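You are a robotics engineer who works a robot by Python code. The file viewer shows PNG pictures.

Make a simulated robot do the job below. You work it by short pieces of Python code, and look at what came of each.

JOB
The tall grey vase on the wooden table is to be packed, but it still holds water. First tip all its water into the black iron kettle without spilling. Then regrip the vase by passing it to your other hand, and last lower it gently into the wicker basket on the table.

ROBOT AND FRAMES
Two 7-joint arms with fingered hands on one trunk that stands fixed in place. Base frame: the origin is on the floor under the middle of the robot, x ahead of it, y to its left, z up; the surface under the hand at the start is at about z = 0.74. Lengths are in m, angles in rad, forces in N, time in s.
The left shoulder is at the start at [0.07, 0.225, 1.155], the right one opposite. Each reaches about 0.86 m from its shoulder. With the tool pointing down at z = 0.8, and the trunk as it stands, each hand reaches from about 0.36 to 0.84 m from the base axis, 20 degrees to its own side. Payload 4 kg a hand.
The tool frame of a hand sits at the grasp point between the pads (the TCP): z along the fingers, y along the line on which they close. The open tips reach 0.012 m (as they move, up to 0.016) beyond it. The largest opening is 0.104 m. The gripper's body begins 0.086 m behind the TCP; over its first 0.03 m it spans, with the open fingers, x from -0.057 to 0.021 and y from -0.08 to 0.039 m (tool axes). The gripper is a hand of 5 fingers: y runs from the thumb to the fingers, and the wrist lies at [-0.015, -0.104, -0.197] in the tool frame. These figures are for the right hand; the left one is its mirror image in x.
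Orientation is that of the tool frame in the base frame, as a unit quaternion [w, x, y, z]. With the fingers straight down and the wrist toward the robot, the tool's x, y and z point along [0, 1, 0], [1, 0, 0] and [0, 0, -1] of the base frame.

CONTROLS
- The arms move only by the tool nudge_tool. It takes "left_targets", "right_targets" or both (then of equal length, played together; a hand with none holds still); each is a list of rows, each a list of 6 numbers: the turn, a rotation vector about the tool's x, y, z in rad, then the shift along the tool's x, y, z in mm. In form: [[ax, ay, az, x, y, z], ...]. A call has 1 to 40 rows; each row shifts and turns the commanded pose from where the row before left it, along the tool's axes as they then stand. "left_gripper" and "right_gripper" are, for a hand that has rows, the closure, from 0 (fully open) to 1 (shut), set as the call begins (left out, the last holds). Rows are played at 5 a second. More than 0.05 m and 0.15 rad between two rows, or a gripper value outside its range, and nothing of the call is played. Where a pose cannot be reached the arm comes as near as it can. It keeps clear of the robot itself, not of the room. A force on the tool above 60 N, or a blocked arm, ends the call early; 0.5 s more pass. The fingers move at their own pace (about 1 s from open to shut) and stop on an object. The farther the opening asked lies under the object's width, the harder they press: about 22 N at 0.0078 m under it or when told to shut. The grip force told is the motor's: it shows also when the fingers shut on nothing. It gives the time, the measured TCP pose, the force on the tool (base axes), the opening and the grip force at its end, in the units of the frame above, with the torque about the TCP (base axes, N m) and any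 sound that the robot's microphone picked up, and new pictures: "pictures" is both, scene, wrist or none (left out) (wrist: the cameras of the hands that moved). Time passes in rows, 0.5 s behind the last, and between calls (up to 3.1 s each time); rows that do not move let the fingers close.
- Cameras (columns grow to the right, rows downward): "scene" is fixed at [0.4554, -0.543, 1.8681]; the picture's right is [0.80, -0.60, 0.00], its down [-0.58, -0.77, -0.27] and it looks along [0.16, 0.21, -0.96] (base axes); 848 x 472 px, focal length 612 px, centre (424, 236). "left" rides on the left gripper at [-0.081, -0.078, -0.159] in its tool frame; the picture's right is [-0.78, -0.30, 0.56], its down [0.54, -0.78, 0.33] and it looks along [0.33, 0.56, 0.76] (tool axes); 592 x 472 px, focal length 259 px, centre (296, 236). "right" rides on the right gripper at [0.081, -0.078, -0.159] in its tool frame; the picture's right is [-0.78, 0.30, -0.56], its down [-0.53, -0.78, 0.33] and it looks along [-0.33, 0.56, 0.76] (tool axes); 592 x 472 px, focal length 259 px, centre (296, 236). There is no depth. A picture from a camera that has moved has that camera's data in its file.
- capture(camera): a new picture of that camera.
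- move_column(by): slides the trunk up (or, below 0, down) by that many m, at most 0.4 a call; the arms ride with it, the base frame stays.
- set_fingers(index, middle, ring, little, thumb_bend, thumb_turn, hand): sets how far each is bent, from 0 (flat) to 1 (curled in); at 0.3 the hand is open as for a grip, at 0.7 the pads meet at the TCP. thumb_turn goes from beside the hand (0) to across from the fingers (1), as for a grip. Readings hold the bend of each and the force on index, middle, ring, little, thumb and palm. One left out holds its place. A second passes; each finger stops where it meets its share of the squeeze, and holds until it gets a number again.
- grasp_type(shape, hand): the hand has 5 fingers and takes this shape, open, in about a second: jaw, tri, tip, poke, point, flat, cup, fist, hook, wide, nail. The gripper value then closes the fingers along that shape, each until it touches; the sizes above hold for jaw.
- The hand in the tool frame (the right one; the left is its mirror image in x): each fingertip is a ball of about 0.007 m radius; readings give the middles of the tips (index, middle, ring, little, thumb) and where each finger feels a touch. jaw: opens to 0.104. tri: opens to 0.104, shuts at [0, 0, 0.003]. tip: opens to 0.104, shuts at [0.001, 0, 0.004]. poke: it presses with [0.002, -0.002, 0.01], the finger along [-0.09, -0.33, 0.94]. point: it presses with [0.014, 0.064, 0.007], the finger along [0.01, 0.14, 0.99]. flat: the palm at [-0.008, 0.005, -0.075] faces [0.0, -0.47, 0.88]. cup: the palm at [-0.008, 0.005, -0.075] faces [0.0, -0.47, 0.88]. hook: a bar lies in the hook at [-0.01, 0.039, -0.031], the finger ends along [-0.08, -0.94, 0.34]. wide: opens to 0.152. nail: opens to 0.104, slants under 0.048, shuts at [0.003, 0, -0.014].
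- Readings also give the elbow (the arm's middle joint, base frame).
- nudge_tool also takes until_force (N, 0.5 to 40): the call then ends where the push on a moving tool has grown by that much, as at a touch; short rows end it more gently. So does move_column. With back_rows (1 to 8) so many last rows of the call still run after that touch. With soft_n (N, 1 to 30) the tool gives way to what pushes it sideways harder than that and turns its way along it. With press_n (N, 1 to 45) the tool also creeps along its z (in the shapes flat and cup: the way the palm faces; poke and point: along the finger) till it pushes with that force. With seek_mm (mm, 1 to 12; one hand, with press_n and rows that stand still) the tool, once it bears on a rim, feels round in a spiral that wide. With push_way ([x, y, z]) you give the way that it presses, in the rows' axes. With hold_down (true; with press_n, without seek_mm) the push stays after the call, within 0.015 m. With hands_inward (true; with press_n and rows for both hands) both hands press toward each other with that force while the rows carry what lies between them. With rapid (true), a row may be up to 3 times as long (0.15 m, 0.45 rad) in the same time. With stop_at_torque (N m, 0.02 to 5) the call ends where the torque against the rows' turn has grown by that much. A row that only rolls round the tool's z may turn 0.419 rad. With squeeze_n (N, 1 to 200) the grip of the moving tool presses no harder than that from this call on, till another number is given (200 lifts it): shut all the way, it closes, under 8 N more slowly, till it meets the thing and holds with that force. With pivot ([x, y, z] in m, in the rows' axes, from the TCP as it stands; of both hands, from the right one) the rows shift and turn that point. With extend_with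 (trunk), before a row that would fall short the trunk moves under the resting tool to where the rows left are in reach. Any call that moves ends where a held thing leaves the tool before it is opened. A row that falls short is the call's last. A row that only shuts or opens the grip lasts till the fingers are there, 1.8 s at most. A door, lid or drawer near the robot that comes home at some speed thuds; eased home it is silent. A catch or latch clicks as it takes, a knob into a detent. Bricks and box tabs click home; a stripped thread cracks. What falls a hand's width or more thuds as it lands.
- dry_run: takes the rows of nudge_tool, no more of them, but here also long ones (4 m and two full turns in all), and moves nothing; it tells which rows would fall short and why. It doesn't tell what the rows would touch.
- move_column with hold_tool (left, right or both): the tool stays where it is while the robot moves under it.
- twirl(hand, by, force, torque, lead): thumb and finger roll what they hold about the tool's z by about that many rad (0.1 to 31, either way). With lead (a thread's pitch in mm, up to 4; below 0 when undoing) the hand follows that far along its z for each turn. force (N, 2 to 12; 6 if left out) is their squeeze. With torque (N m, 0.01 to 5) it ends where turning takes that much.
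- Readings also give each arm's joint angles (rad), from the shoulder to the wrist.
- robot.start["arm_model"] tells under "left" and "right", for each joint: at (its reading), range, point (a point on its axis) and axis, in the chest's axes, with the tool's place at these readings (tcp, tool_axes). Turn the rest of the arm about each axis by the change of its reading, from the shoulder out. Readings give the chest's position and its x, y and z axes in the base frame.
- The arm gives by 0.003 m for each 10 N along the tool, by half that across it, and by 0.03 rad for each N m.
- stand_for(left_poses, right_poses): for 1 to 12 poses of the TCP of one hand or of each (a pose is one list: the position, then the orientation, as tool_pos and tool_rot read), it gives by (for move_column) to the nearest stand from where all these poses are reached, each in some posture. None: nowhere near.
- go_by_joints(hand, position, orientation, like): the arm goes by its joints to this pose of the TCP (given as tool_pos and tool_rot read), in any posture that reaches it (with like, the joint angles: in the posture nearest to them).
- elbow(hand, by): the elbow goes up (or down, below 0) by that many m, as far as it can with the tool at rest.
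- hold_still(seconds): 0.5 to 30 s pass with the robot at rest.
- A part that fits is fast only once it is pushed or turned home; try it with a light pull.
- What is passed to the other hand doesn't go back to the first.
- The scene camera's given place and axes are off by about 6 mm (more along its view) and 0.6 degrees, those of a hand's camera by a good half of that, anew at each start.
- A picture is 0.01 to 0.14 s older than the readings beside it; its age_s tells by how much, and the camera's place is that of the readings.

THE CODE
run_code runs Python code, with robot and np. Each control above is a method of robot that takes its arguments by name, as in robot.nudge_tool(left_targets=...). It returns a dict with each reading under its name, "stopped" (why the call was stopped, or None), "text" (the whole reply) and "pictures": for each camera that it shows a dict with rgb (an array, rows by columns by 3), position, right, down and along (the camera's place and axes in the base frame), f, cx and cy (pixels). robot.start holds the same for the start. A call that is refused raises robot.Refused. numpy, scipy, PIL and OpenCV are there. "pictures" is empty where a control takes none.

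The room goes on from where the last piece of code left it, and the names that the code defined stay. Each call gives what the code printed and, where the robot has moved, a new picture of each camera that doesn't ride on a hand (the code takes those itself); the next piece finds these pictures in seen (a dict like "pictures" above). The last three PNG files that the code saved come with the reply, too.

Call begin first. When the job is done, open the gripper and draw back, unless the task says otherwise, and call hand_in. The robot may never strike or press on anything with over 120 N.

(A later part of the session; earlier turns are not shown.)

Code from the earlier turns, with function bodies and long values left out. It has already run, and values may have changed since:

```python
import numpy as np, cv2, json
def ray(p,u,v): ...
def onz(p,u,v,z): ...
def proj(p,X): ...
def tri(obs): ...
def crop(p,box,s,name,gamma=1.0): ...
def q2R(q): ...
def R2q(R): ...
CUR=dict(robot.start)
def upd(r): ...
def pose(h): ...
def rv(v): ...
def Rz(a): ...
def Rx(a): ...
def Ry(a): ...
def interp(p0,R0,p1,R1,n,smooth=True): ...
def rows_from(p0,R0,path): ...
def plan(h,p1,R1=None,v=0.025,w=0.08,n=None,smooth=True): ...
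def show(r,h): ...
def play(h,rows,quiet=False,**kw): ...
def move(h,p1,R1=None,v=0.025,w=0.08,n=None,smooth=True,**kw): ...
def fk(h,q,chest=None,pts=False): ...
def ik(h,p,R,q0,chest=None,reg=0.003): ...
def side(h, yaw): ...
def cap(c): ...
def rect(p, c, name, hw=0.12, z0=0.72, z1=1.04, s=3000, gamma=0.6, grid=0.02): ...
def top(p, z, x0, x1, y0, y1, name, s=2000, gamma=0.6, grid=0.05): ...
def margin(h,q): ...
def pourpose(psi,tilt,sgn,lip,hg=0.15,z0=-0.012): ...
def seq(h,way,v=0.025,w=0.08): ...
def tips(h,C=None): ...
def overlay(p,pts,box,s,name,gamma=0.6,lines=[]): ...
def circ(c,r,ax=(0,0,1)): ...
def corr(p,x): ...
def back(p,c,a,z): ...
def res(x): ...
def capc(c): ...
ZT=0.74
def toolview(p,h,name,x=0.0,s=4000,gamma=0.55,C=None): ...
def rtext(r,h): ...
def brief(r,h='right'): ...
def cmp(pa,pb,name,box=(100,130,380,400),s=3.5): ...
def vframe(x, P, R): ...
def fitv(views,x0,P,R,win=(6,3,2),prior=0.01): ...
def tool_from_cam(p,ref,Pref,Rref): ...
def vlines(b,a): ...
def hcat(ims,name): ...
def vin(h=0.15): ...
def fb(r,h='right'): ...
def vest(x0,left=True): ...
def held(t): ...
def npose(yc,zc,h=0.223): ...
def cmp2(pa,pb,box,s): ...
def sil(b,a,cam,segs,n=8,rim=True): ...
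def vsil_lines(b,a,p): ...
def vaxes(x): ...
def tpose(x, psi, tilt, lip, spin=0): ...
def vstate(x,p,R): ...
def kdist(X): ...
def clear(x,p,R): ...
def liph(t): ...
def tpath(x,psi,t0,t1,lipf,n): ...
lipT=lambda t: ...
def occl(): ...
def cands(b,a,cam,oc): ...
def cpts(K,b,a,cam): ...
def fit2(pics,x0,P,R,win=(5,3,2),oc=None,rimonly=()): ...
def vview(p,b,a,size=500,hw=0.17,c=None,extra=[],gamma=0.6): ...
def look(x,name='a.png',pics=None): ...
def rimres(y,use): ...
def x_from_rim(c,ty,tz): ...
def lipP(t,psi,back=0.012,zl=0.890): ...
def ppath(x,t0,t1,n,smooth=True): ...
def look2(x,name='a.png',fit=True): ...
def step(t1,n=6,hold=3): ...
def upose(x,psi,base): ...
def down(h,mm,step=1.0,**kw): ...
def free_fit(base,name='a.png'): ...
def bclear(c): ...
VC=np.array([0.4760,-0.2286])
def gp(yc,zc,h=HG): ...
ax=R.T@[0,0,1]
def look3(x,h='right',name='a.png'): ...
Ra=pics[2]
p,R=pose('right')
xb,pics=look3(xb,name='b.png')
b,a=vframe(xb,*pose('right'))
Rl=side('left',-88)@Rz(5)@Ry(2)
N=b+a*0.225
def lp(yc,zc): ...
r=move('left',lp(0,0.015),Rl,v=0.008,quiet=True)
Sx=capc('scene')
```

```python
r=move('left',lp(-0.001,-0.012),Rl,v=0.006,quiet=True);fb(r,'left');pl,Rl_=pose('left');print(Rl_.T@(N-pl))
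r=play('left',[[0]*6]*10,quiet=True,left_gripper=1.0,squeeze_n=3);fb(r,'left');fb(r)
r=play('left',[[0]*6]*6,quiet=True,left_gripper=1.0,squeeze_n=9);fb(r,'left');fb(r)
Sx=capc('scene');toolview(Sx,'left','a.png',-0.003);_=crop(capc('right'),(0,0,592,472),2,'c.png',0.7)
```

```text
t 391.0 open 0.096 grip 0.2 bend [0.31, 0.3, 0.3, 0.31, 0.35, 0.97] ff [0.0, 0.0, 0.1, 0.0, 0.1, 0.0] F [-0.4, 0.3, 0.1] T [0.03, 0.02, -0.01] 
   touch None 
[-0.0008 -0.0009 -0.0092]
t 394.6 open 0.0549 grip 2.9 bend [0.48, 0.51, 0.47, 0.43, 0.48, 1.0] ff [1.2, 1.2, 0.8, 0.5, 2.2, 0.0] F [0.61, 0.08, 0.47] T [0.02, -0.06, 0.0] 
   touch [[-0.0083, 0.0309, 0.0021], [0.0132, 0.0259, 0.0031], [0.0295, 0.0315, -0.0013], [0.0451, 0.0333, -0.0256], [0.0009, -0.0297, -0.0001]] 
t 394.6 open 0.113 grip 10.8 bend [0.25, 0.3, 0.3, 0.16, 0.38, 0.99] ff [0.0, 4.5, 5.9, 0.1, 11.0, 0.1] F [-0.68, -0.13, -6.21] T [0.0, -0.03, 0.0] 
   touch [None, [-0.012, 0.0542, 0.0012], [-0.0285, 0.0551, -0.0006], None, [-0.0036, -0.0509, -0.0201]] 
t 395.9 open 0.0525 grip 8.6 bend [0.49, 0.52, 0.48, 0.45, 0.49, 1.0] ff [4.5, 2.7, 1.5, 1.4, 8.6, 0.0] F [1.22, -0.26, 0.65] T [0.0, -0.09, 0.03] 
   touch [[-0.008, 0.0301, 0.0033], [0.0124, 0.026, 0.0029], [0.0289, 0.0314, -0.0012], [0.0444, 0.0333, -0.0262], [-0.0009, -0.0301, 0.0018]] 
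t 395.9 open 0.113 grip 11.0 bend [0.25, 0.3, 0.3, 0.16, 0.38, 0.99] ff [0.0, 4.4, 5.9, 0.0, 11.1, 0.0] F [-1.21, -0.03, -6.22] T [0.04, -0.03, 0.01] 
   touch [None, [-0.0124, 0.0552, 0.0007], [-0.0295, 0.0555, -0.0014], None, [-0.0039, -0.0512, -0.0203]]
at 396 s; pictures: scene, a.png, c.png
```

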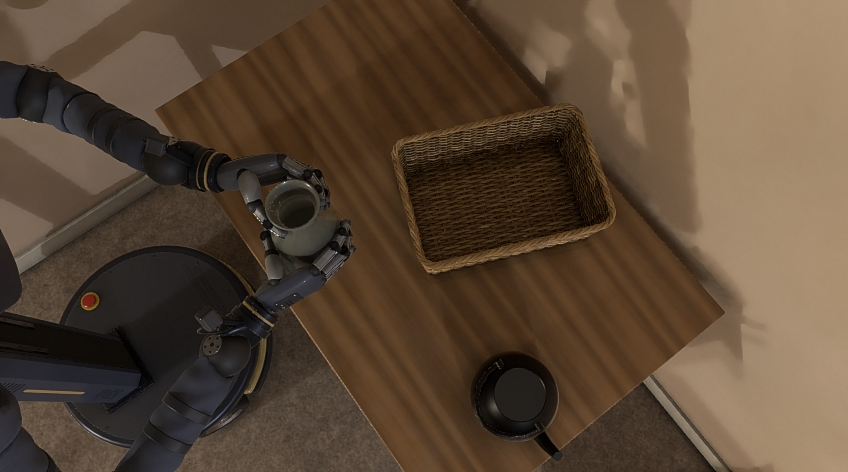

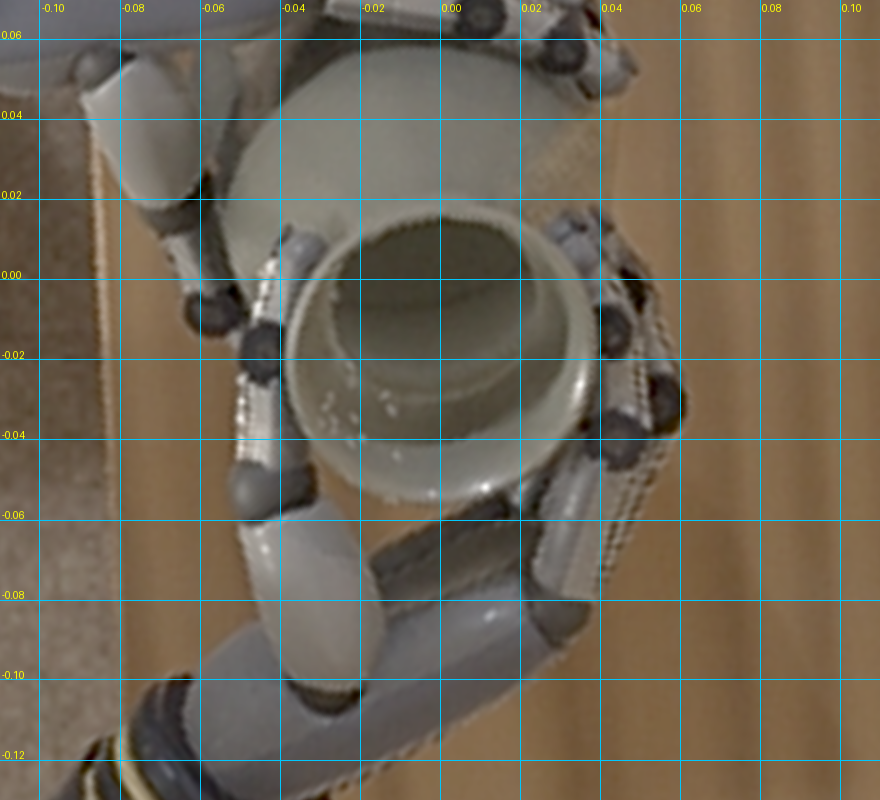

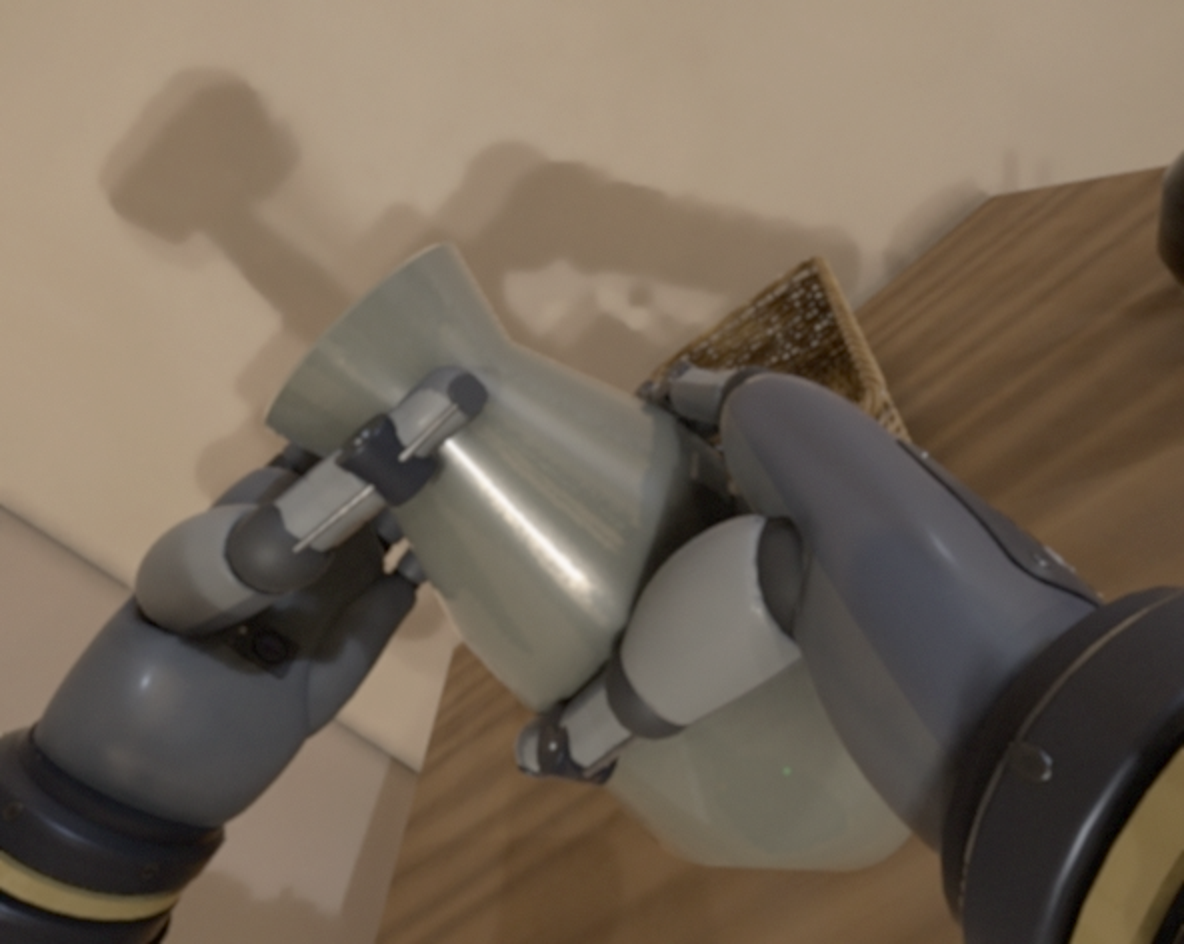

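```python
r=play('left',[[0]*6]*6,quiet=True,left_gripper=1.0,squeeze_n=18);fb(r,'left');fb(r)
r=play('left',[[0,0,0,-1,0,0]]*3+[[0]*6]*4,quiet=True);fb(r,'left');fb(r)
r=play('right',[[0]*6]*6,quiet=True,right_gripper=0.08);fb(r,'left');fb(r)
r=upd(robot.hold_still(seconds=1));fb(r,'left');fb(r)
Sx=capc('scene');toolview(Sx,'left','a.png',-0.003);_=crop(capc('right'),(0,0,592,472),2,'c.png',0.7)
```

```text
t 397.2 open 0.0501 grip 18.1 bend [0.49, 0.52, 0.48, 0.47, 0.51, 1.0] ff [9.4, 5.5, 2.3, 1.2, 17.0, 0.0] F [1.9, -0.14, 0.28] T [0.0, -0.1, -0.05] 
   touch [[-0.0082, 0.0305, 0.0037], [0.0126, 0.0268, 0.0033], [0.0286, 0.0309, -0.0003], [0.045, 0.0363, -0.0118], [0.0002, -0.0298, 0.002]] 
t 397.2 open 0.1131 grip 10.6 bend [0.25, 0.3, 0.31, 0.16, 0.38, 0.99] ff [0.1, 4.3, 5.8, 0.1, 11.3, 0.1] F [-1.61, 0.09, -6.24] T [0.0, -0.02, -0.02] 
   touch [None, [-0.0122, 0.055, 0.0016], [-0.0295, 0.0546, -0.0014], None, [-0.0039, -0.052, -0.0198]] 
t 398.7 open 0.0501 grip 18.0 bend [0.49, 0.52, 0.48, 0.46, 0.51, 1.0] ff [9.7, 5.3, 2.3, 1.1, 17.3, 0.0] F [1.77, 0.12, -2.09] T [0.02, -0.11, 0.01] 
   touch [[-0.0064, 0.03, 0.0029], [0.0134, 0.0249, 0.0034], [0.0292, 0.0313, -0.0011], [0.044, 0.0361, -0.0118], [-0.0007, -0.0299, 0.0016]] 
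t 398.7 open 0.1131 grip 10.6 bend [0.25, 0.3, 0.31, 0.16, 0.38, 0.99] ff [0.1, 4.4, 5.7, 0.0, 11.0, 0.0] F [-1.76, 0.23, -3.46] T [0.0, -0.08, 0.0] 
   touch [None, [-0.0121, 0.055, 0.0014], [-0.0292, 0.0546, -0.0014], None, [-0.0026, -0.0517, -0.0202]] 
t 401.7 open 0.049 grip 18.4 bend [0.5, 0.53, 0.48, 0.47, 0.51, 1.0] ff [9.2, 4.3, 2.0, 1.3, 18.1, 0.0] F [0.19, 0.13, -5.5] T [-0.04, -0.02, 0.02] 
   touch [[-0.0063, 0.0288, 0.0034], [0.0111, 0.0255, 0.0029], [0.029, 0.0305, -0.0008], [0.0454, 0.035, -0.0112], [0.0011, -0.0292, 0.0018]] 
t 401.7 open 0.1407 grip 0.0 bend [0.19, 0.2, 0.18, 0.07, 0.0, 1.0] ff [0.0, 0.0, 0.1, 0.0, 0.1, 0.1] F [-0.16, 0.04, -0.51] T [0.01, -0.01, 0.0] 
   touch None 
t 402.7 open 0.0485 grip 17.5 bend [0.5, 0.53, 0.48, 0.47, 0.51, 1.0] ff [9.0, 4.3, 2.2, 0.7, 17.9, 0.0] F [-0.02, 0.08, -5.52] T [-0.03, -0.03, -0.01] 
   touch [[-0.007, 0.0298, 0.0032], [0.0122, 0.0249, 0.0031], [0.0288, 0.0305, -0.0021], [0.0435, 0.0347, -0.01], [0.0008, -0.0294, 0.001]] 
t 402.7 open 0.1407 grip 0.0 bend [0.19, 0.2, 0.18, 0.07, 0.0, 1.0] ff [0.0, 0.0, 0.1, 0.0, 0.0, 0.0] F [0.15, 0.0, 0.02] T [0.0, -0.01, 0.0] 
   touch None
at 403 s; pictures: scene, a.png, c.png
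```

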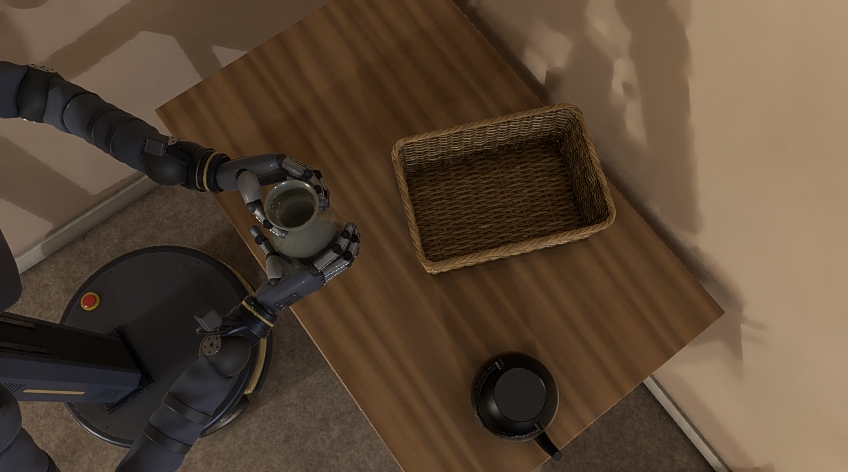

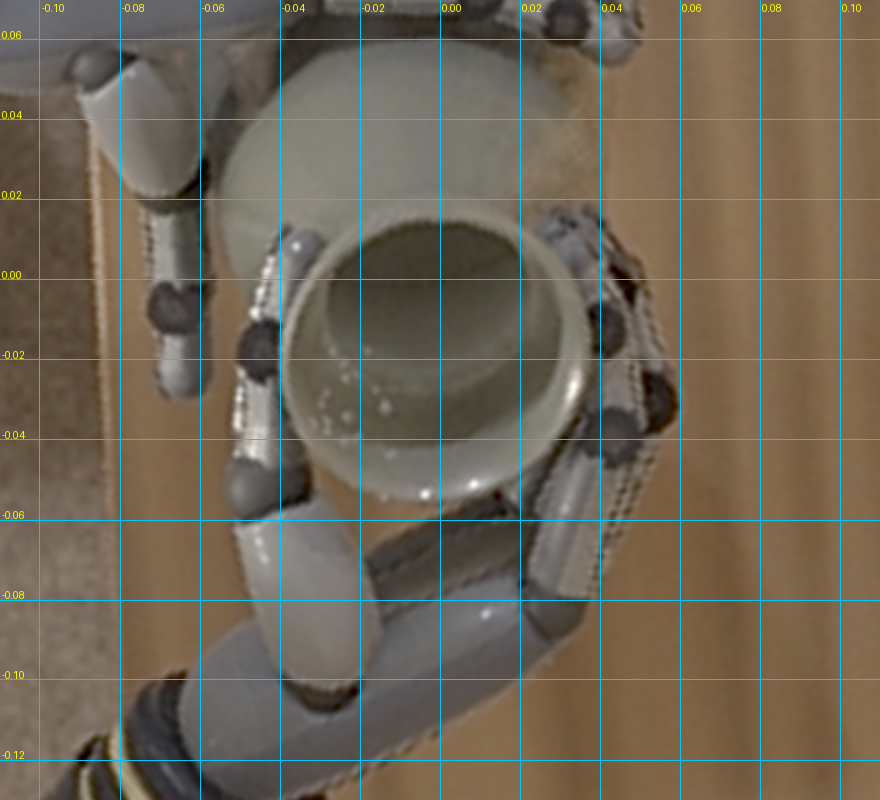

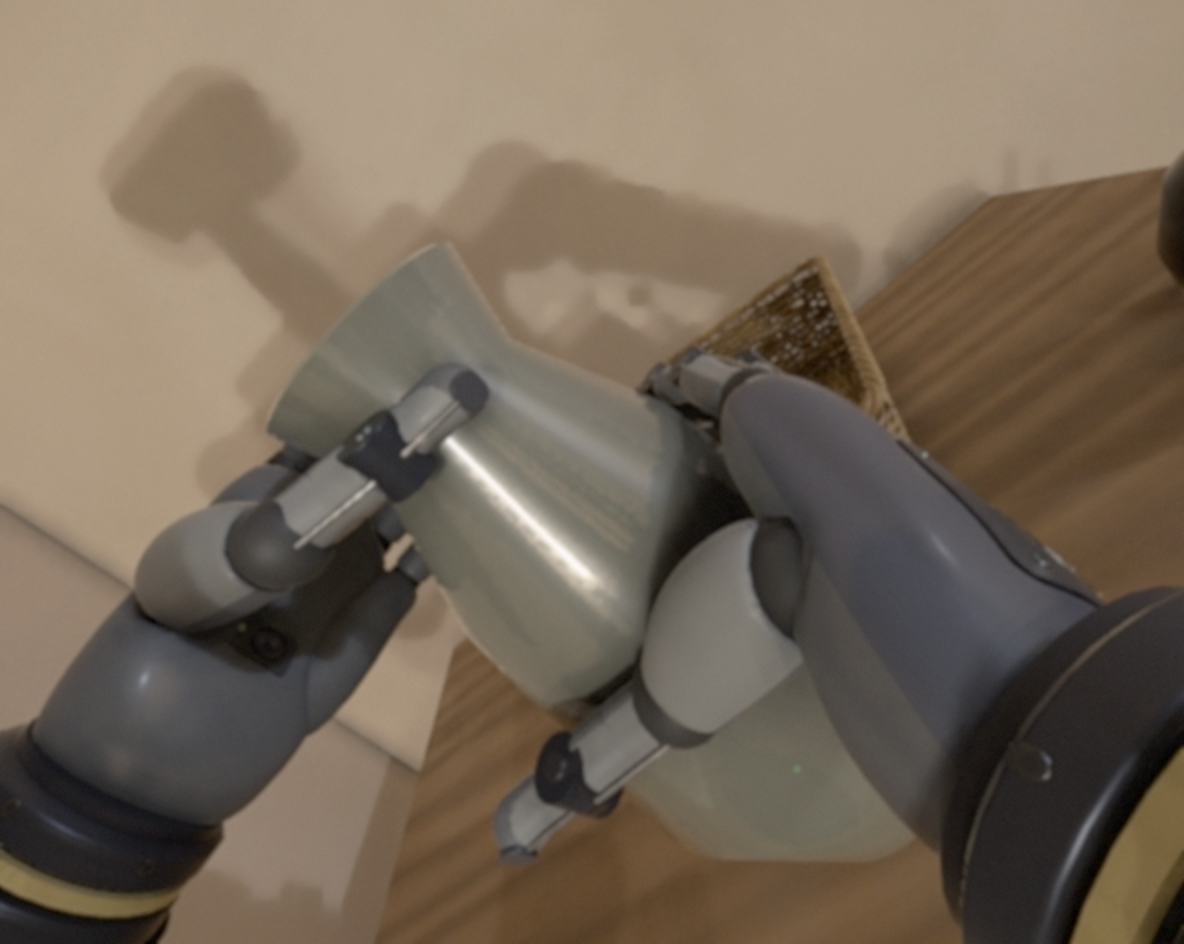

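```python
r=play('right',[[0,0,0,0,0,-3]]*4+[[0,0,0,0,0,-10]]*11,quiet=True);fb(r,'left');fb(r)
pl,Rl_=pose('left');r=move('left',pl+[0,0,0.09],Rl_,v=0.012,quiet=True);r=upd(robot.hold_still(seconds=1));fb(r,'left')
# vase pose in the left hand, in a frame whose x is up
FL=np.diag([-1.,1,-1])
def lookL(x,name='a.png'):
    p,R=pose('left');R=R@FL;S_,L_,R_=capc('scene'),capc('left'),capc('right')
    x,e=fit2([S_,L_,R_],x,p,R,rimonly=(1,));b,a=vframe(x,p,R);print('x',x,'res',round(e,2),'base',b,'axis',a,'neck',b+a*0.22,'belly clear',bclear(b+a*0.063))
    hcat([vview(R_,b,a),vview(L_,b,a),vview(S_,b,a)],name);return x,(S_,L_,R_)
pl,Rl_=pose('left');Rf=Rl_@FL;ax=Rf.T@[0,0,1];xl=np.r_[Rf.T@(Rl_@np.array([0,-0.001,-0.009])-[0,0,0.076]),ax[1]/ax[0],ax[2]/ax[0]]
xl,pics=lookL(xl)
Ro=side('right',40)@Ry(-30)
cz=CUR['chest position'][2]
rows=seq('right',[((0.47,-0.52,1.12),side('right',35)@Ry(-15)),((0.54,-0.53,cz+0.09),Ro)],v=0.035,w=0.1);print(len(rows),robot.dry_run(right_targets=rows)['text'])
```

```text
t 406.1 open 0.0485 grip 17.6 bend [0.5, 0.53, 0.49, 0.47, 0.54, 1.0] ff [10.0, 4.6, 2.3, 0.7, 18.6, 0.1] F [-0.7, -0.4, -5.3] T [-0.01, -0.05, 0.01] 
   touch [[-0.0077, 0.0304, 0.0031], [0.0126, 0.0252, 0.0032], [0.029, 0.0291, 0.0005], [0.042, 0.0353, -0.0114], [-0.0008, -0.0297, 0.0025]] 
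t 406.1 open 0.1407 grip 0.1 bend [0.19, 0.2, 0.18, 0.07, 0.0, 1.0] ff [0.0, 0.0, 0.0, 0.1, 0.0, 0.1] F [0.2, -0.1, 0.2] T [0.02, 0.0, 0.0] 
   touch None 
t 409.7 open 0.0481 grip 18.3 bend [0.5, 0.53, 0.49, 0.47, 0.54, 1.0] ff [9.6, 4.6, 2.1, 0.9, 18.0, 0.0] F [0.11, -0.12, -5.78] T [-0.04, -0.01, -0.02] 
   touch [[-0.0066, 0.0291, 0.0028], [0.0119, 0.0252, 0.0028], [0.0282, 0.0299, 0.0001], [0.0441, 0.0353, -0.0113], [0.0004, -0.0294, 0.0018]] 
x [-0.0747 -0.0113  0.0036  0.1094  0.0998] res 0.46 base [ 0.4725 -0.2343  0.9119] axis [0.0144 0.0644 0.9978] neck [ 0.4757 -0.2201  1.1314] belly clear (np.float64(-0.2436), np.float64(0.0703))
22 every row is in reach
right fingertips at the last pose, as now bent (base frame): [[0.583, -0.591, 1.333], [0.578, -0.597, 1.318], [0.569, -0.604, 1.305], [0.547, -0.618, 1.301], [0.482, -0.475, 1.329]]
at 410 s; pictures: scene, a.png
```

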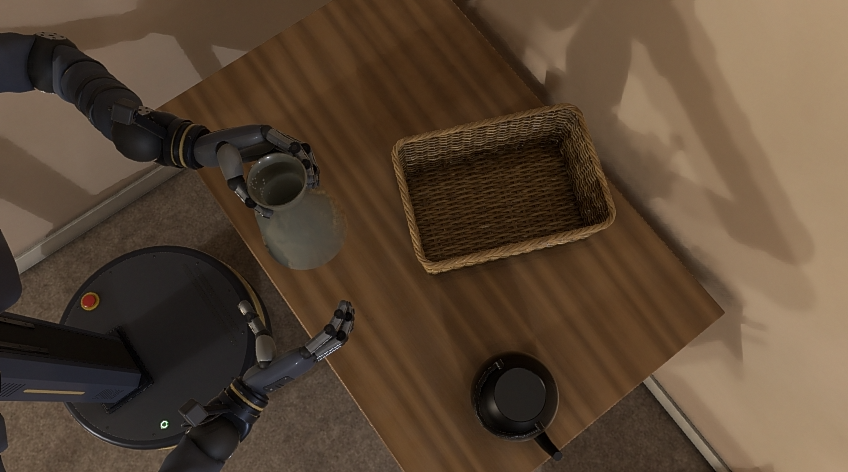

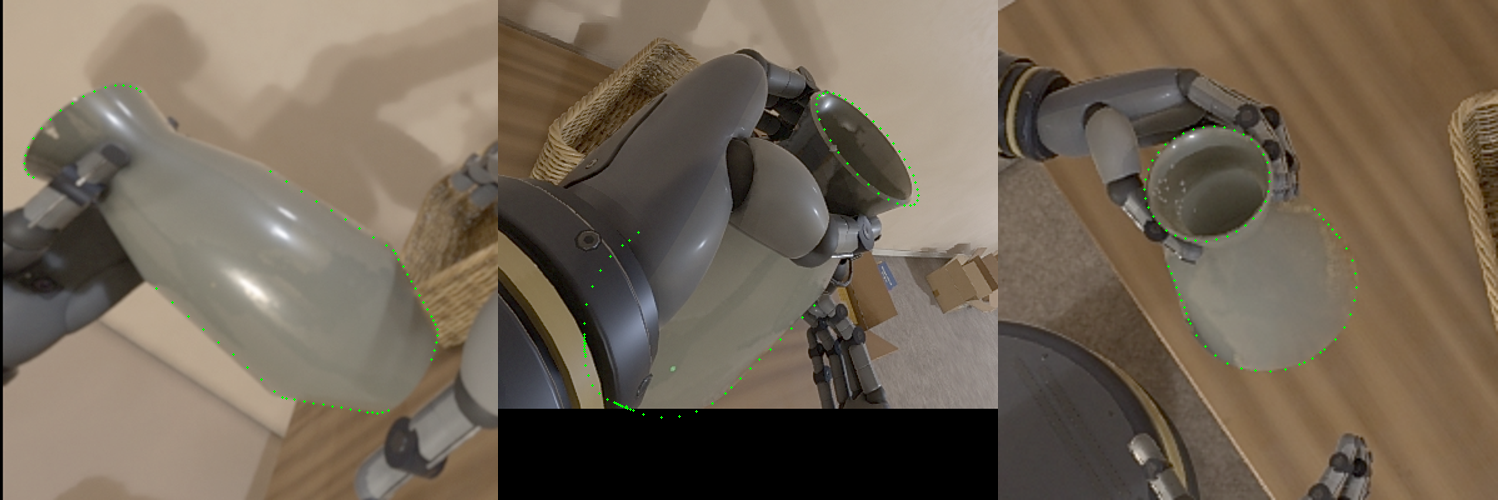

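```python
r=play('right',rows)
r=upd(robot.move_column(by=-0.125,hold_tool='left'));show(r,'left');show(r,'right');print(r['chest position'])
def uposeL(x,psi,base):
    A,bt=vaxes(x);Rf=side('right',psi)@np.diag([1.,-1,-1])@A.T   # frame x up, z back
    return np.array(base)-Rf@bt,Rf@FL
xl,pics=lookL(xl)
for tg in [(0.738,-0.279),(0.742,-0.281)]:
  for psi in [-72,-77]:
    w2=uposeL(xl,psi,np.r_[tg,0.91]);w1=uposeL(xl,psi-3,(0.63,-0.23,0.91))
    rowsL=seq('left',[w1,w2],v=0.016,w=0.05);print(tg,psi,w2[0],len(rowsL),robot.dry_run(left_targets=rowsL)['text'].split('\n')[0])
print(w2[1],pose('left')[1])
```

```text
t 414.4 stopped None | tool_pos=[0.5389, -0.5301, 1.3243] tool_rot=[-0.173, 0.813, 0.294, 0.471] contact_force=[0.0, 0.5, -1.3] wrist_torque=[-0.03, 0.02, 0.02] opening=0.1407 grip_force=0.1 finger forces=[0.0, 0.0, 0.0, 0.0, 0.0, 0.0] joint angles=[-0.674, 1.527, 1.274, 1.649, 1.517, -1.011, 1.302] elbow=[0.0766, -0.5549, 1.2343]
t 417.0 stopped None | tool_pos=[0.4795, -0.2307, 1.1373] tool_rot=[0.523, 0.521, 0.496, -0.457] contact_force=[0.2, 0.0, -6.3] wrist_torque=[-0.01, -0.01, 0.01] opening=0.0481 grip_force=17.5 finger forces=[10.4, 4.5, 2.8, 1.4, 18.6, 0.1] joint angles=[1.031, 0.049, -1.045, 1.934, 0.129, -0.881, 2.26] elbow=[0.3597, 0.2247, 0.9523]
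t 417.0 stopped None | tool_pos=[0.5389, -0.5313, 1.1989] tool_rot=[-0.173, 0.813, 0.294, 0.472] contact_force=[0.0, -0.4, -0.7] wrist_torque=[0.0, 0.0, 0.03] opening=0.1407 grip_force=0.0 finger forces=[0.1, 0.0, 0.0, 0.0, 0.1, 0.0] joint angles=[-0.707, 1.52, 1.299, 1.655, 1.515, -1.0, 1.302] elbow=[0.0751, -0.5562, 1.112]
[0.0005, -0.0005, 1.1122]
x [-0.0767 -0.0115  0.005   0.1207  0.1103] res 0.0 base [ 0.471  -0.2344  0.9106] axis [0.0249 0.0751 0.9969] neck [ 0.4765 -0.2179  1.1299] belly clear (np.float64(-0.2445), np.float64(0.0702))
(0.738, -0.279) -72 [ 0.7442 -0.2911  1.1365] 28 every row is in reach
(0.738, -0.279) -77 [ 0.7432 -0.2916  1.1365] 28 every row is in reach
(0.742, -0.281) -72 [ 0.7482 -0.2931  1.1365] 29 every row is in reach
(0.742, -0.281) -77 [ 0.7472 -0.2936  1.1365] 29 every row is in reach
[[ 0.0924  0.9703  0.2236]
 [ 0.1323  0.2106 -0.9686]
 [-0.9869  0.1191 -0.1089]] [[ 0.0901  0.995   0.0426]
 [ 0.0388  0.0393 -0.9985]
 [-0.9952  0.0916 -0.0351]]
at 417 s; pictures: scene, a.png
```

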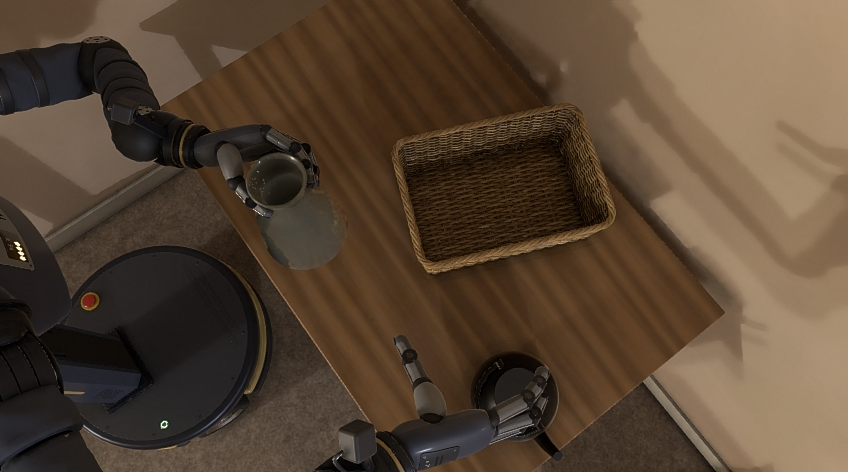

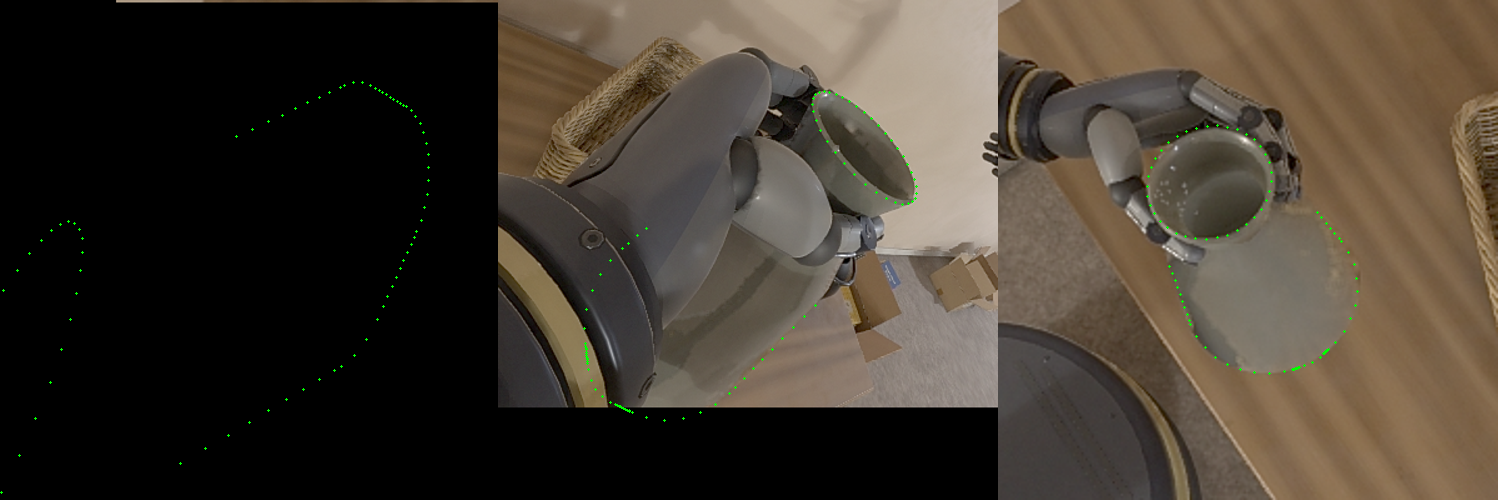

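```python
xl=(xl+np.array([-0.0747,-0.0113,0.0036,0.1094,0.0998]))/2
TG=np.array([0.741,-0.281])
w1=uposeL(xl,-78,(0.60,-0.23,0.915));w2=uposeL(xl,-74,np.r_[TG,0.912])
r=move('left',*w1,v=0.014,w=0.04);r=move('left',*w2,v=0.012,w=0.04)
r=upd(robot.hold_still(seconds=1));fb(r,'left');print(r['chest position'],w2[0])
xl,pics=lookL(xl)
_=crop(pics[2],(0,0,592,472),2,'b.png',0.7)
```

```text
t 420.4 stopped None | tool_pos=[0.6057, -0.2428, 1.1407] tool_rot=[0.543, 0.5, 0.549, -0.391] contact_force=[-0.8, 0.1, -5.3] wrist_torque=[-0.03, -0.04, 0.03] opening=0.0481 grip_force=17.8 finger forces=[10.2, 4.4, 2.6, 0.7, 18.2, 0.0] joint angles=[1.211, -0.016, -1.059, 1.527, 0.141, -0.766, 2.269] elbow=[0.3838, 0.2035, 1.0034]
t 424.9 stopped None | tool_pos=[0.7473, -0.2913, 1.1365] tool_rot=[0.556, 0.48, 0.567, -0.372] contact_force=[0.5, 0.0, -5.8] wrist_torque=[-0.02, -0.04, 0.03] opening=0.0481 grip_force=18.7 finger forces=[10.1, 4.9, 2.7, 0.9, 17.6, 0.1] joint angles=[1.559, -0.365, -1.377, 0.478, 0.295, -0.208, 2.506] elbow=[0.3712, 0.0894, 1.1086]
t 425.9 open 0.0485 grip 18.5 bend [0.5, 0.53, 0.49, 0.48, 0.52, 1.0] ff [9.5, 5.0, 2.3, 0.3, 17.4, 0.0] F [-0.11, -0.11, -5.56] T [-0.03, -0.06, 0.02] 
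   touch [[-0.0073, 0.0301, 0.0035], [0.0127, 0.0254, 0.0031], [0.0288, 0.0306, -0.0003], [0.0427, 0.0336, -0.0122], [0.0003, -0.0305, 0.0011]] 
[0.0023, -0.0014, 1.1092] [ 0.7469 -0.292   1.1376]
x [-0.0756 -0.0114  0.0012  0.1363  0.1461] res 0.44 base [ 0.7406 -0.2895  0.9108] axis [0.0108 0.0438 0.999 ] neck [ 0.743  -0.2799  1.1306] belly clear (np.float64(0.0257), np.float64(0.0238))
at 426 s; pictures: scene, a.png, b.png
```

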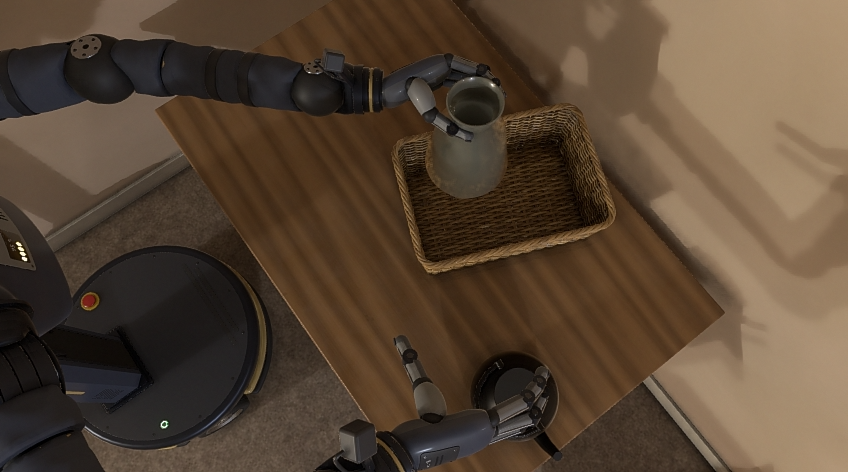

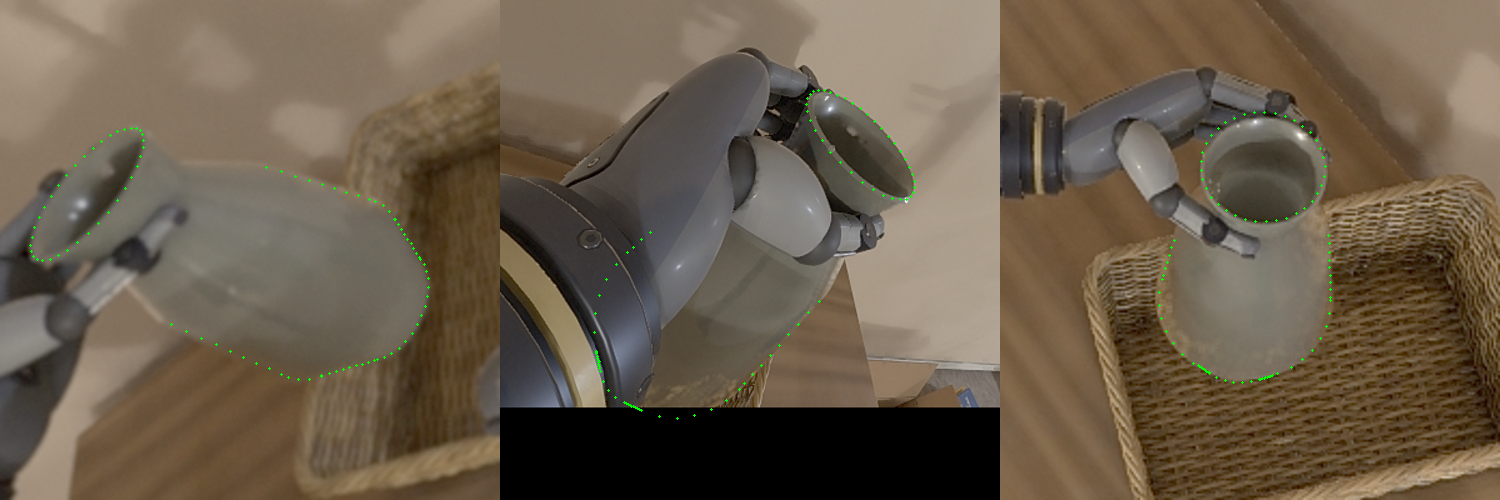

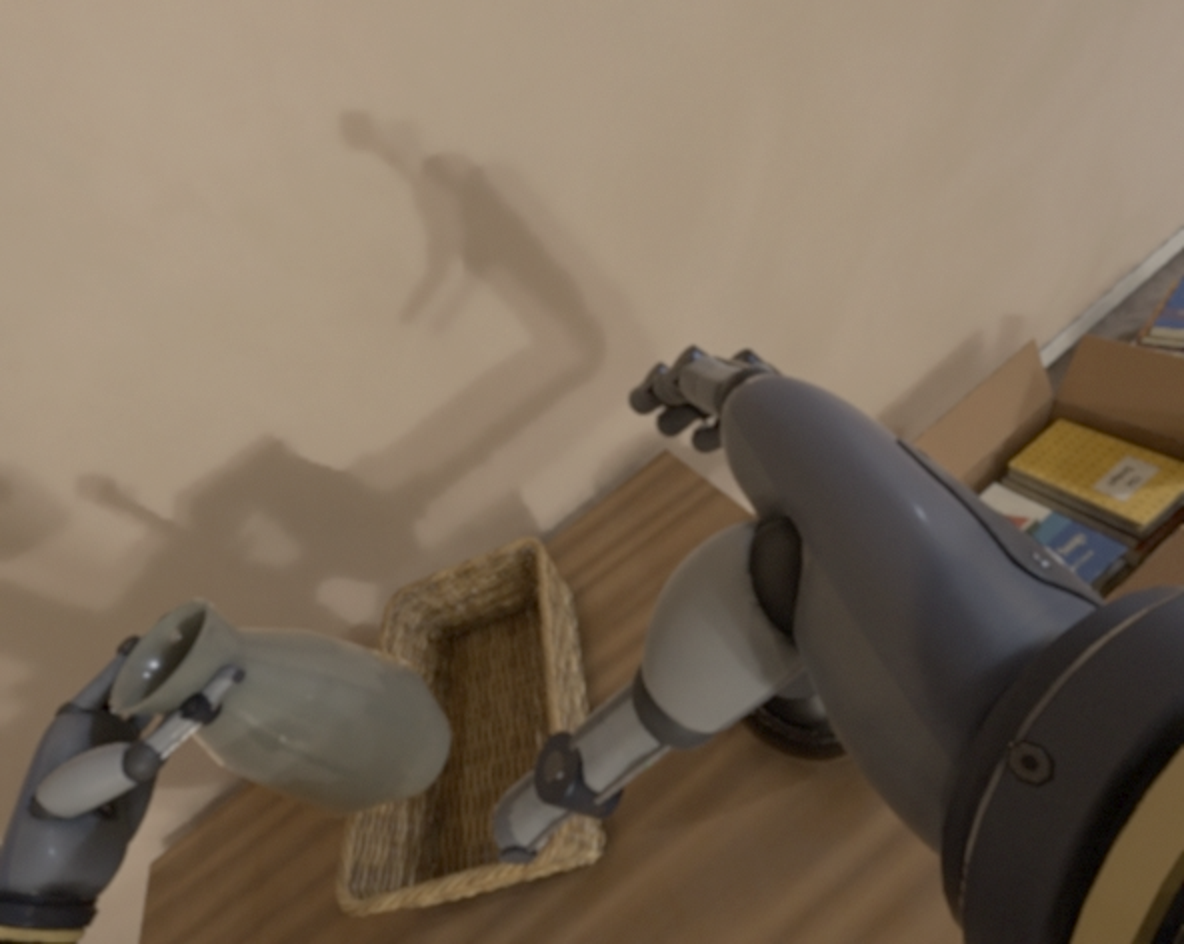

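```python
r=upd(robot.move_column(by=-0.07,until_force=3));show(r,'left')
xl,pics=lookL(xl,'b.png')
if not r['stopped']:
    r=upd(robot.move_column(by=-0.07,until_force=3));show(r,'left')
r=upd(robot.hold_still(seconds=1));fb(r,'left')
xl,pics=lookL(xl)
```

```text
t 430.9 stopped None | tool_pos=[0.7475, -0.2908, 1.0678] tool_rot=[0.555, 0.48, 0.568, -0.372] contact_force=[-0.7, 0.5, -5.1] wrist_torque=[-0.02, -0.09, 0.03] opening=0.0479 grip_force=17.8 finger forces=[10.2, 3.7, 2.7, 1.2, 17.6, 0.0] joint angles=[1.553, -0.36, -1.374, 0.489, 0.279, -0.213, 2.517] elbow=[0.3741, 0.0907, 1.041]
x [-0.0771 -0.0128  0.0018  0.1441  0.1483] res 0.42 base [ 0.7378 -0.2891  0.8406] axis [0.0197 0.0461 0.9987] neck [ 0.7421 -0.279   1.0603] belly clear (np.float64(0.0234), np.float64(0.0241))
t 435.9 stopped None | tool_pos=[0.7472, -0.2913, 0.9971] tool_rot=[0.555, 0.48, 0.568, -0.372] contact_force=[-1.0, -0.1, -6.4] wrist_torque=[-0.03, -0.03, 0.0] opening=0.0476 grip_force=18.2 finger forces=[10.4, 3.6, 2.4, 1.1, 18.1, 0.0] joint angles=[1.56, -0.363, -1.388, 0.482, 0.283, -0.208, 2.531] elbow=[0.3733, 0.0908, 0.9731]
t 436.9 open 0.0476 grip 18.3 bend [0.5, 0.53, 0.49, 0.48, 0.52, 1.0] ff [10.0, 3.5, 2.6, 1.6, 18.2, 0.1] F [-0.23, -0.02, -5.79] T [-0.01, 0.0, 0.03] 
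   touch [[-0.0068, 0.0289, 0.0021], [0.0112, 0.0243, 0.0032], [0.0291, 0.0303, -0.0002], [0.0446, 0.0331, -0.0113], [-0.0002, -0.0311, 0.0013]] 
x [-0.0757 -0.0121  0.0015  0.1349  0.1759] res 0.54 base [ 0.7406 -0.2935  0.7711] axis [0.0037 0.0694 0.9976] neck [ 0.7414 -0.2782  0.9906] belly clear (np.float64(0.0262), np.float64(0.0261))
at 437 s; pictures: scene, b.png, a.png
```

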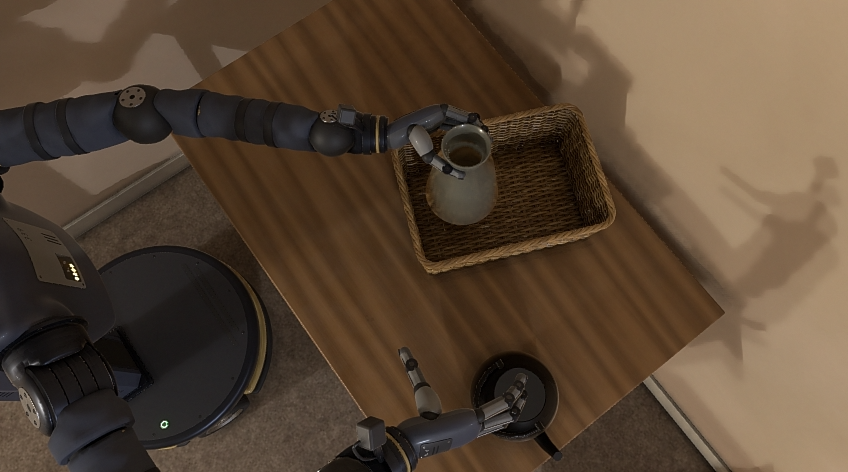

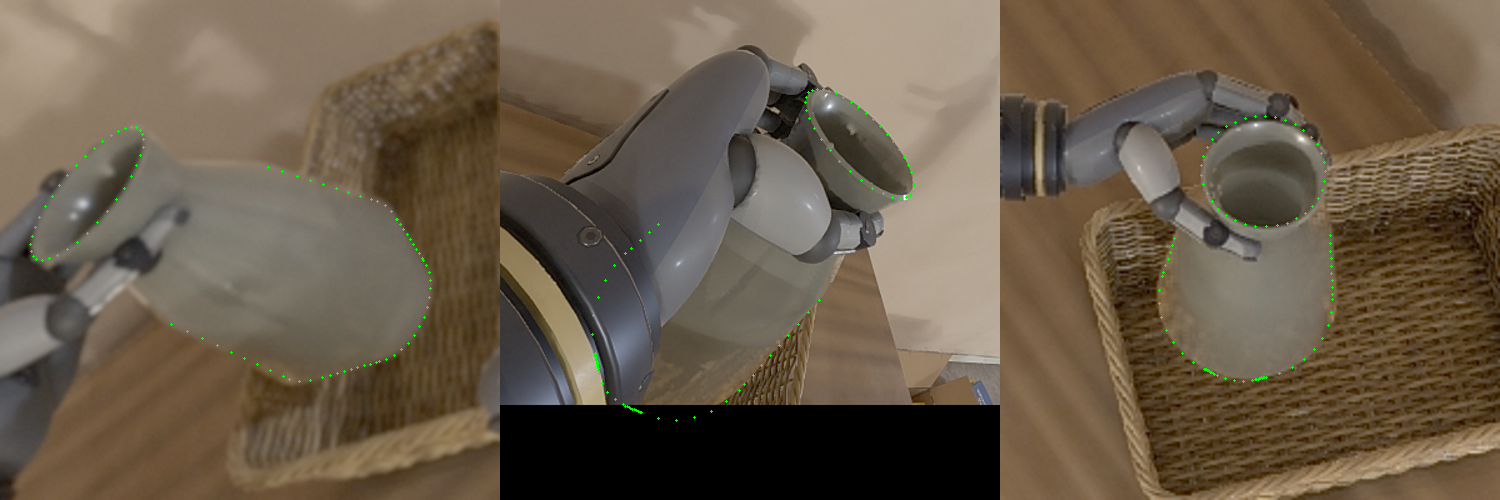

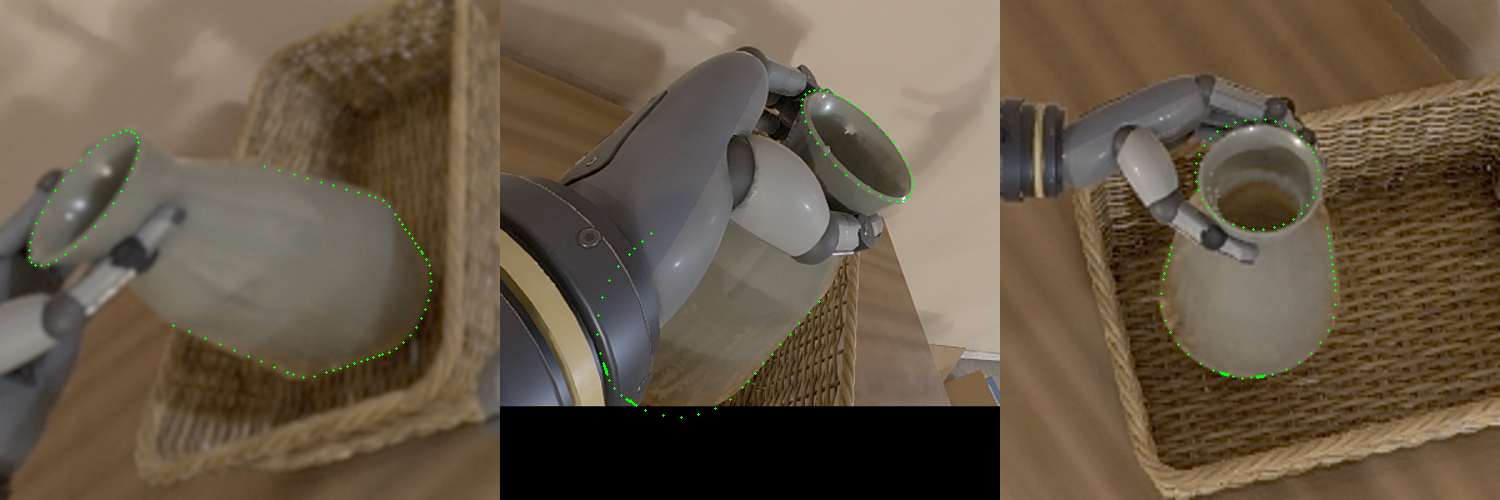

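```python
pl,Rl_=pose('left');b,a=vframe(xl,pl,Rl_@FL);nk=b+a*0.22
Rc_=Rx(2.8)@Ry(-0.5)
rowsL=plan('left',nk+Rc_@(pl-nk)+[0,0,-0.008],Rc_@Rl_,n=8);t=robot.dry_run(left_targets=rowsL)['text'].split('\n')[0];print(t)
r=play('left',rowsL)
r=down('left',30,until_force=3);fb(r,'left');print(r['left_tool_pos'])
r=upd(robot.hold_still(seconds=1));fb(r,'left')
xl,pics=lookL(xl)
```

```text
every row is in reach
t 439.1 stopped None | tool_pos=[0.7482, -0.2911, 0.9899] tool_rot=[0.548, 0.495, 0.573, -0.356] contact_force=[0.0, 0.8, -6.2] wrist_torque=[-0.04, -0.04, 0.01] opening=0.0475 grip_force=18.2 finger forces=[9.9, 3.5, 2.5, 1.5, 18.1, 0.1] joint angles=[1.566, -0.365, -1.433, 0.476, 0.332, -0.209, 2.487] elbow=[0.3724, 0.0894, 0.9735]
t 443.1 open 0.0477 grip 18.3 bend [0.5, 0.53, 0.49, 0.49, 0.52, 1.0] ff [10.6, 4.9, 2.4, 1.9, 18.9, 0.0] F [0.4, -0.4, -5.4] T [-0.02, -0.03, -0.03] 
   touch [[-0.0074, 0.03, 0.0027], [0.0133, 0.0242, 0.0032], [0.0293, 0.0297, 0.0002], [0.0441, 0.0328, -0.0105], [-0.0002, -0.0307, 0.0013]] stopped in row 17 (left hand): the force on the tool changed by as much as was asked; the commanded pose now lies on the row's line, as far along as the tool got
[0.7475, -0.2906, 0.9745]
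t 444.1 open 0.0477 grip 17.8 bend [0.5, 0.53, 0.49, 0.49, 0.52, 1.0] ff [10.7, 4.8, 2.3, 1.8, 18.9, 0.0] F [0.39, 0.0, -4.72] T [-0.05, -0.01, -0.03] 
   touch [[-0.0076, 0.0301, 0.0018], [0.0132, 0.0245, 0.0026], [0.0298, 0.0301, 0.0005], [0.0442, 0.0331, -0.0107], [0.0001, -0.0314, 0.0015]] 
x [-0.0761 -0.0127  0.0005  0.1391  0.1933] res 0.48 base [ 0.7437 -0.286   0.7484] axis [-0.01    0.0412  0.9991] neck [ 0.7415 -0.277   0.9682] belly clear (np.float64(0.026), np.float64(0.02))
at 444 s; pictures: scene, a.png
```

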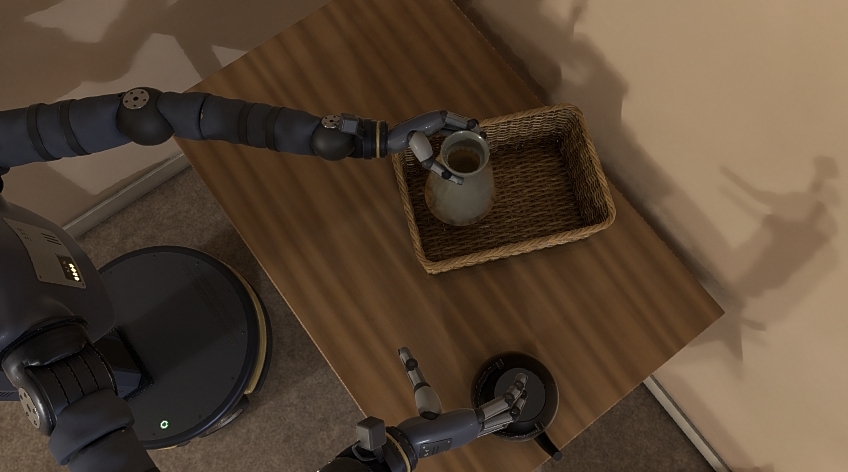

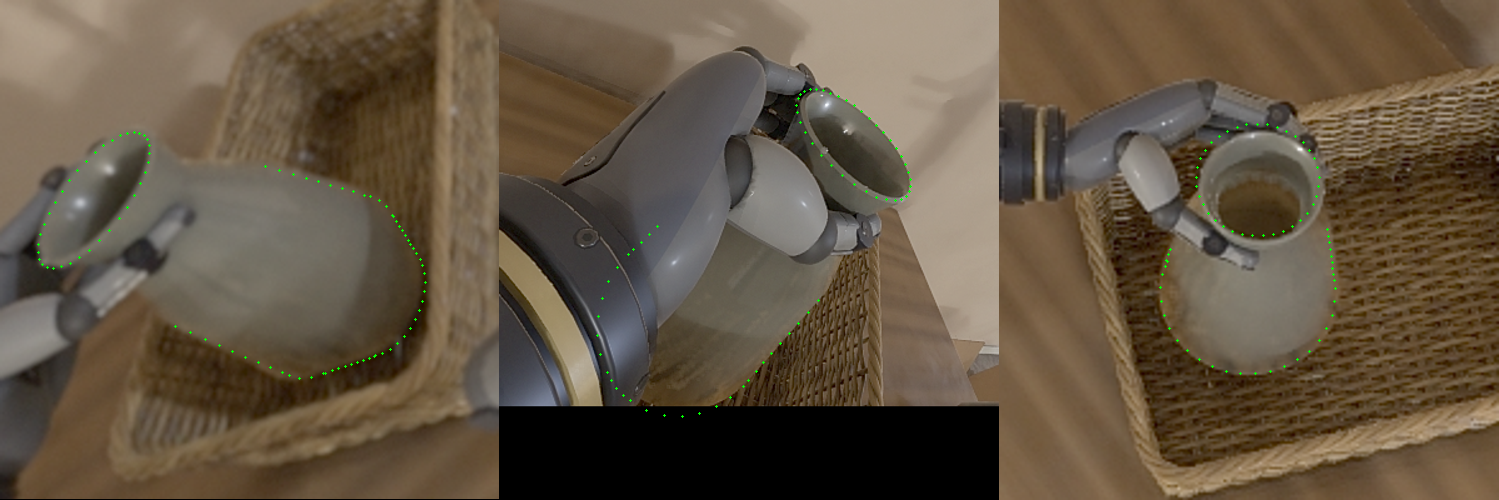

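```python
for i in range(6):
    d=pose('left')[1].T@np.array([0,0,-1.0]);r=play('left',[[0,0,0,*map(float,d)]]+[[0]*6]*5,quiet=True);print(r['left_tool_pos'],r['left_mean force'],r['left_wrist_torque'])
    if r['left_mean force'][2]>-1.0: break
r=play('left',[[0]*6]*6,quiet=True,left_gripper=1.0,squeeze_n=6);fb(r,'left')
r=play('left',[[0]*6]*6,quiet=True,left_gripper=1.0,squeeze_n=1.5);fb(r,'left')
xl,pics=lookL(xl)
```

```text
[0.7457, -0.2903, 0.9754] [0.47, -0.53, -2.88] [0.0, -0.11, -0.06]
[0.7452, -0.2903, 0.9751] [1.04, -0.56, 0.07] [-0.02, -0.06, 0.02]
t 447.9 open 0.0501 grip 6.1 bend [0.49, 0.53, 0.49, 0.49, 0.5, 1.0] ff [3.9, 1.6, 1.1, 1.4, 8.0, 0.1] F [0.91, -0.98, 0.58] T [0.02, -0.05, -0.03] 
   touch [[-0.0081, 0.0281, 0.0021], [0.0117, 0.0237, 0.0031], [0.0291, 0.0305, 0.0005], [0.0438, 0.0333, -0.0126], [0.0003, -0.0314, -0.0002]] 
t 449.4 open 0.0527 grip 0.8 bend [0.49, 0.52, 0.49, 0.49, 0.48, 1.0] ff [1.4, 0.7, 0.7, 1.0, 3.0, 0.1] F [1.14, -0.79, 1.19] T [0.0, -0.08, -0.02] 
   touch [[-0.0089, 0.0288, 0.0025], [0.0119, 0.0247, 0.0035], [0.0292, 0.0295, -0.0005], [0.0444, 0.033, -0.0109], [0.0005, -0.0313, 0.0006]] 
x [-0.0768 -0.0116 -0.001   0.1324  0.19  ] res 0.36 base [ 0.7442 -0.2864  0.7485] axis [-0.0177  0.0382  0.9991] neck [ 0.7403 -0.278   0.9683] belly clear (np.float64(0.0262), np.float64(0.0206))
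at 449 s; pictures: scene, a.png
```

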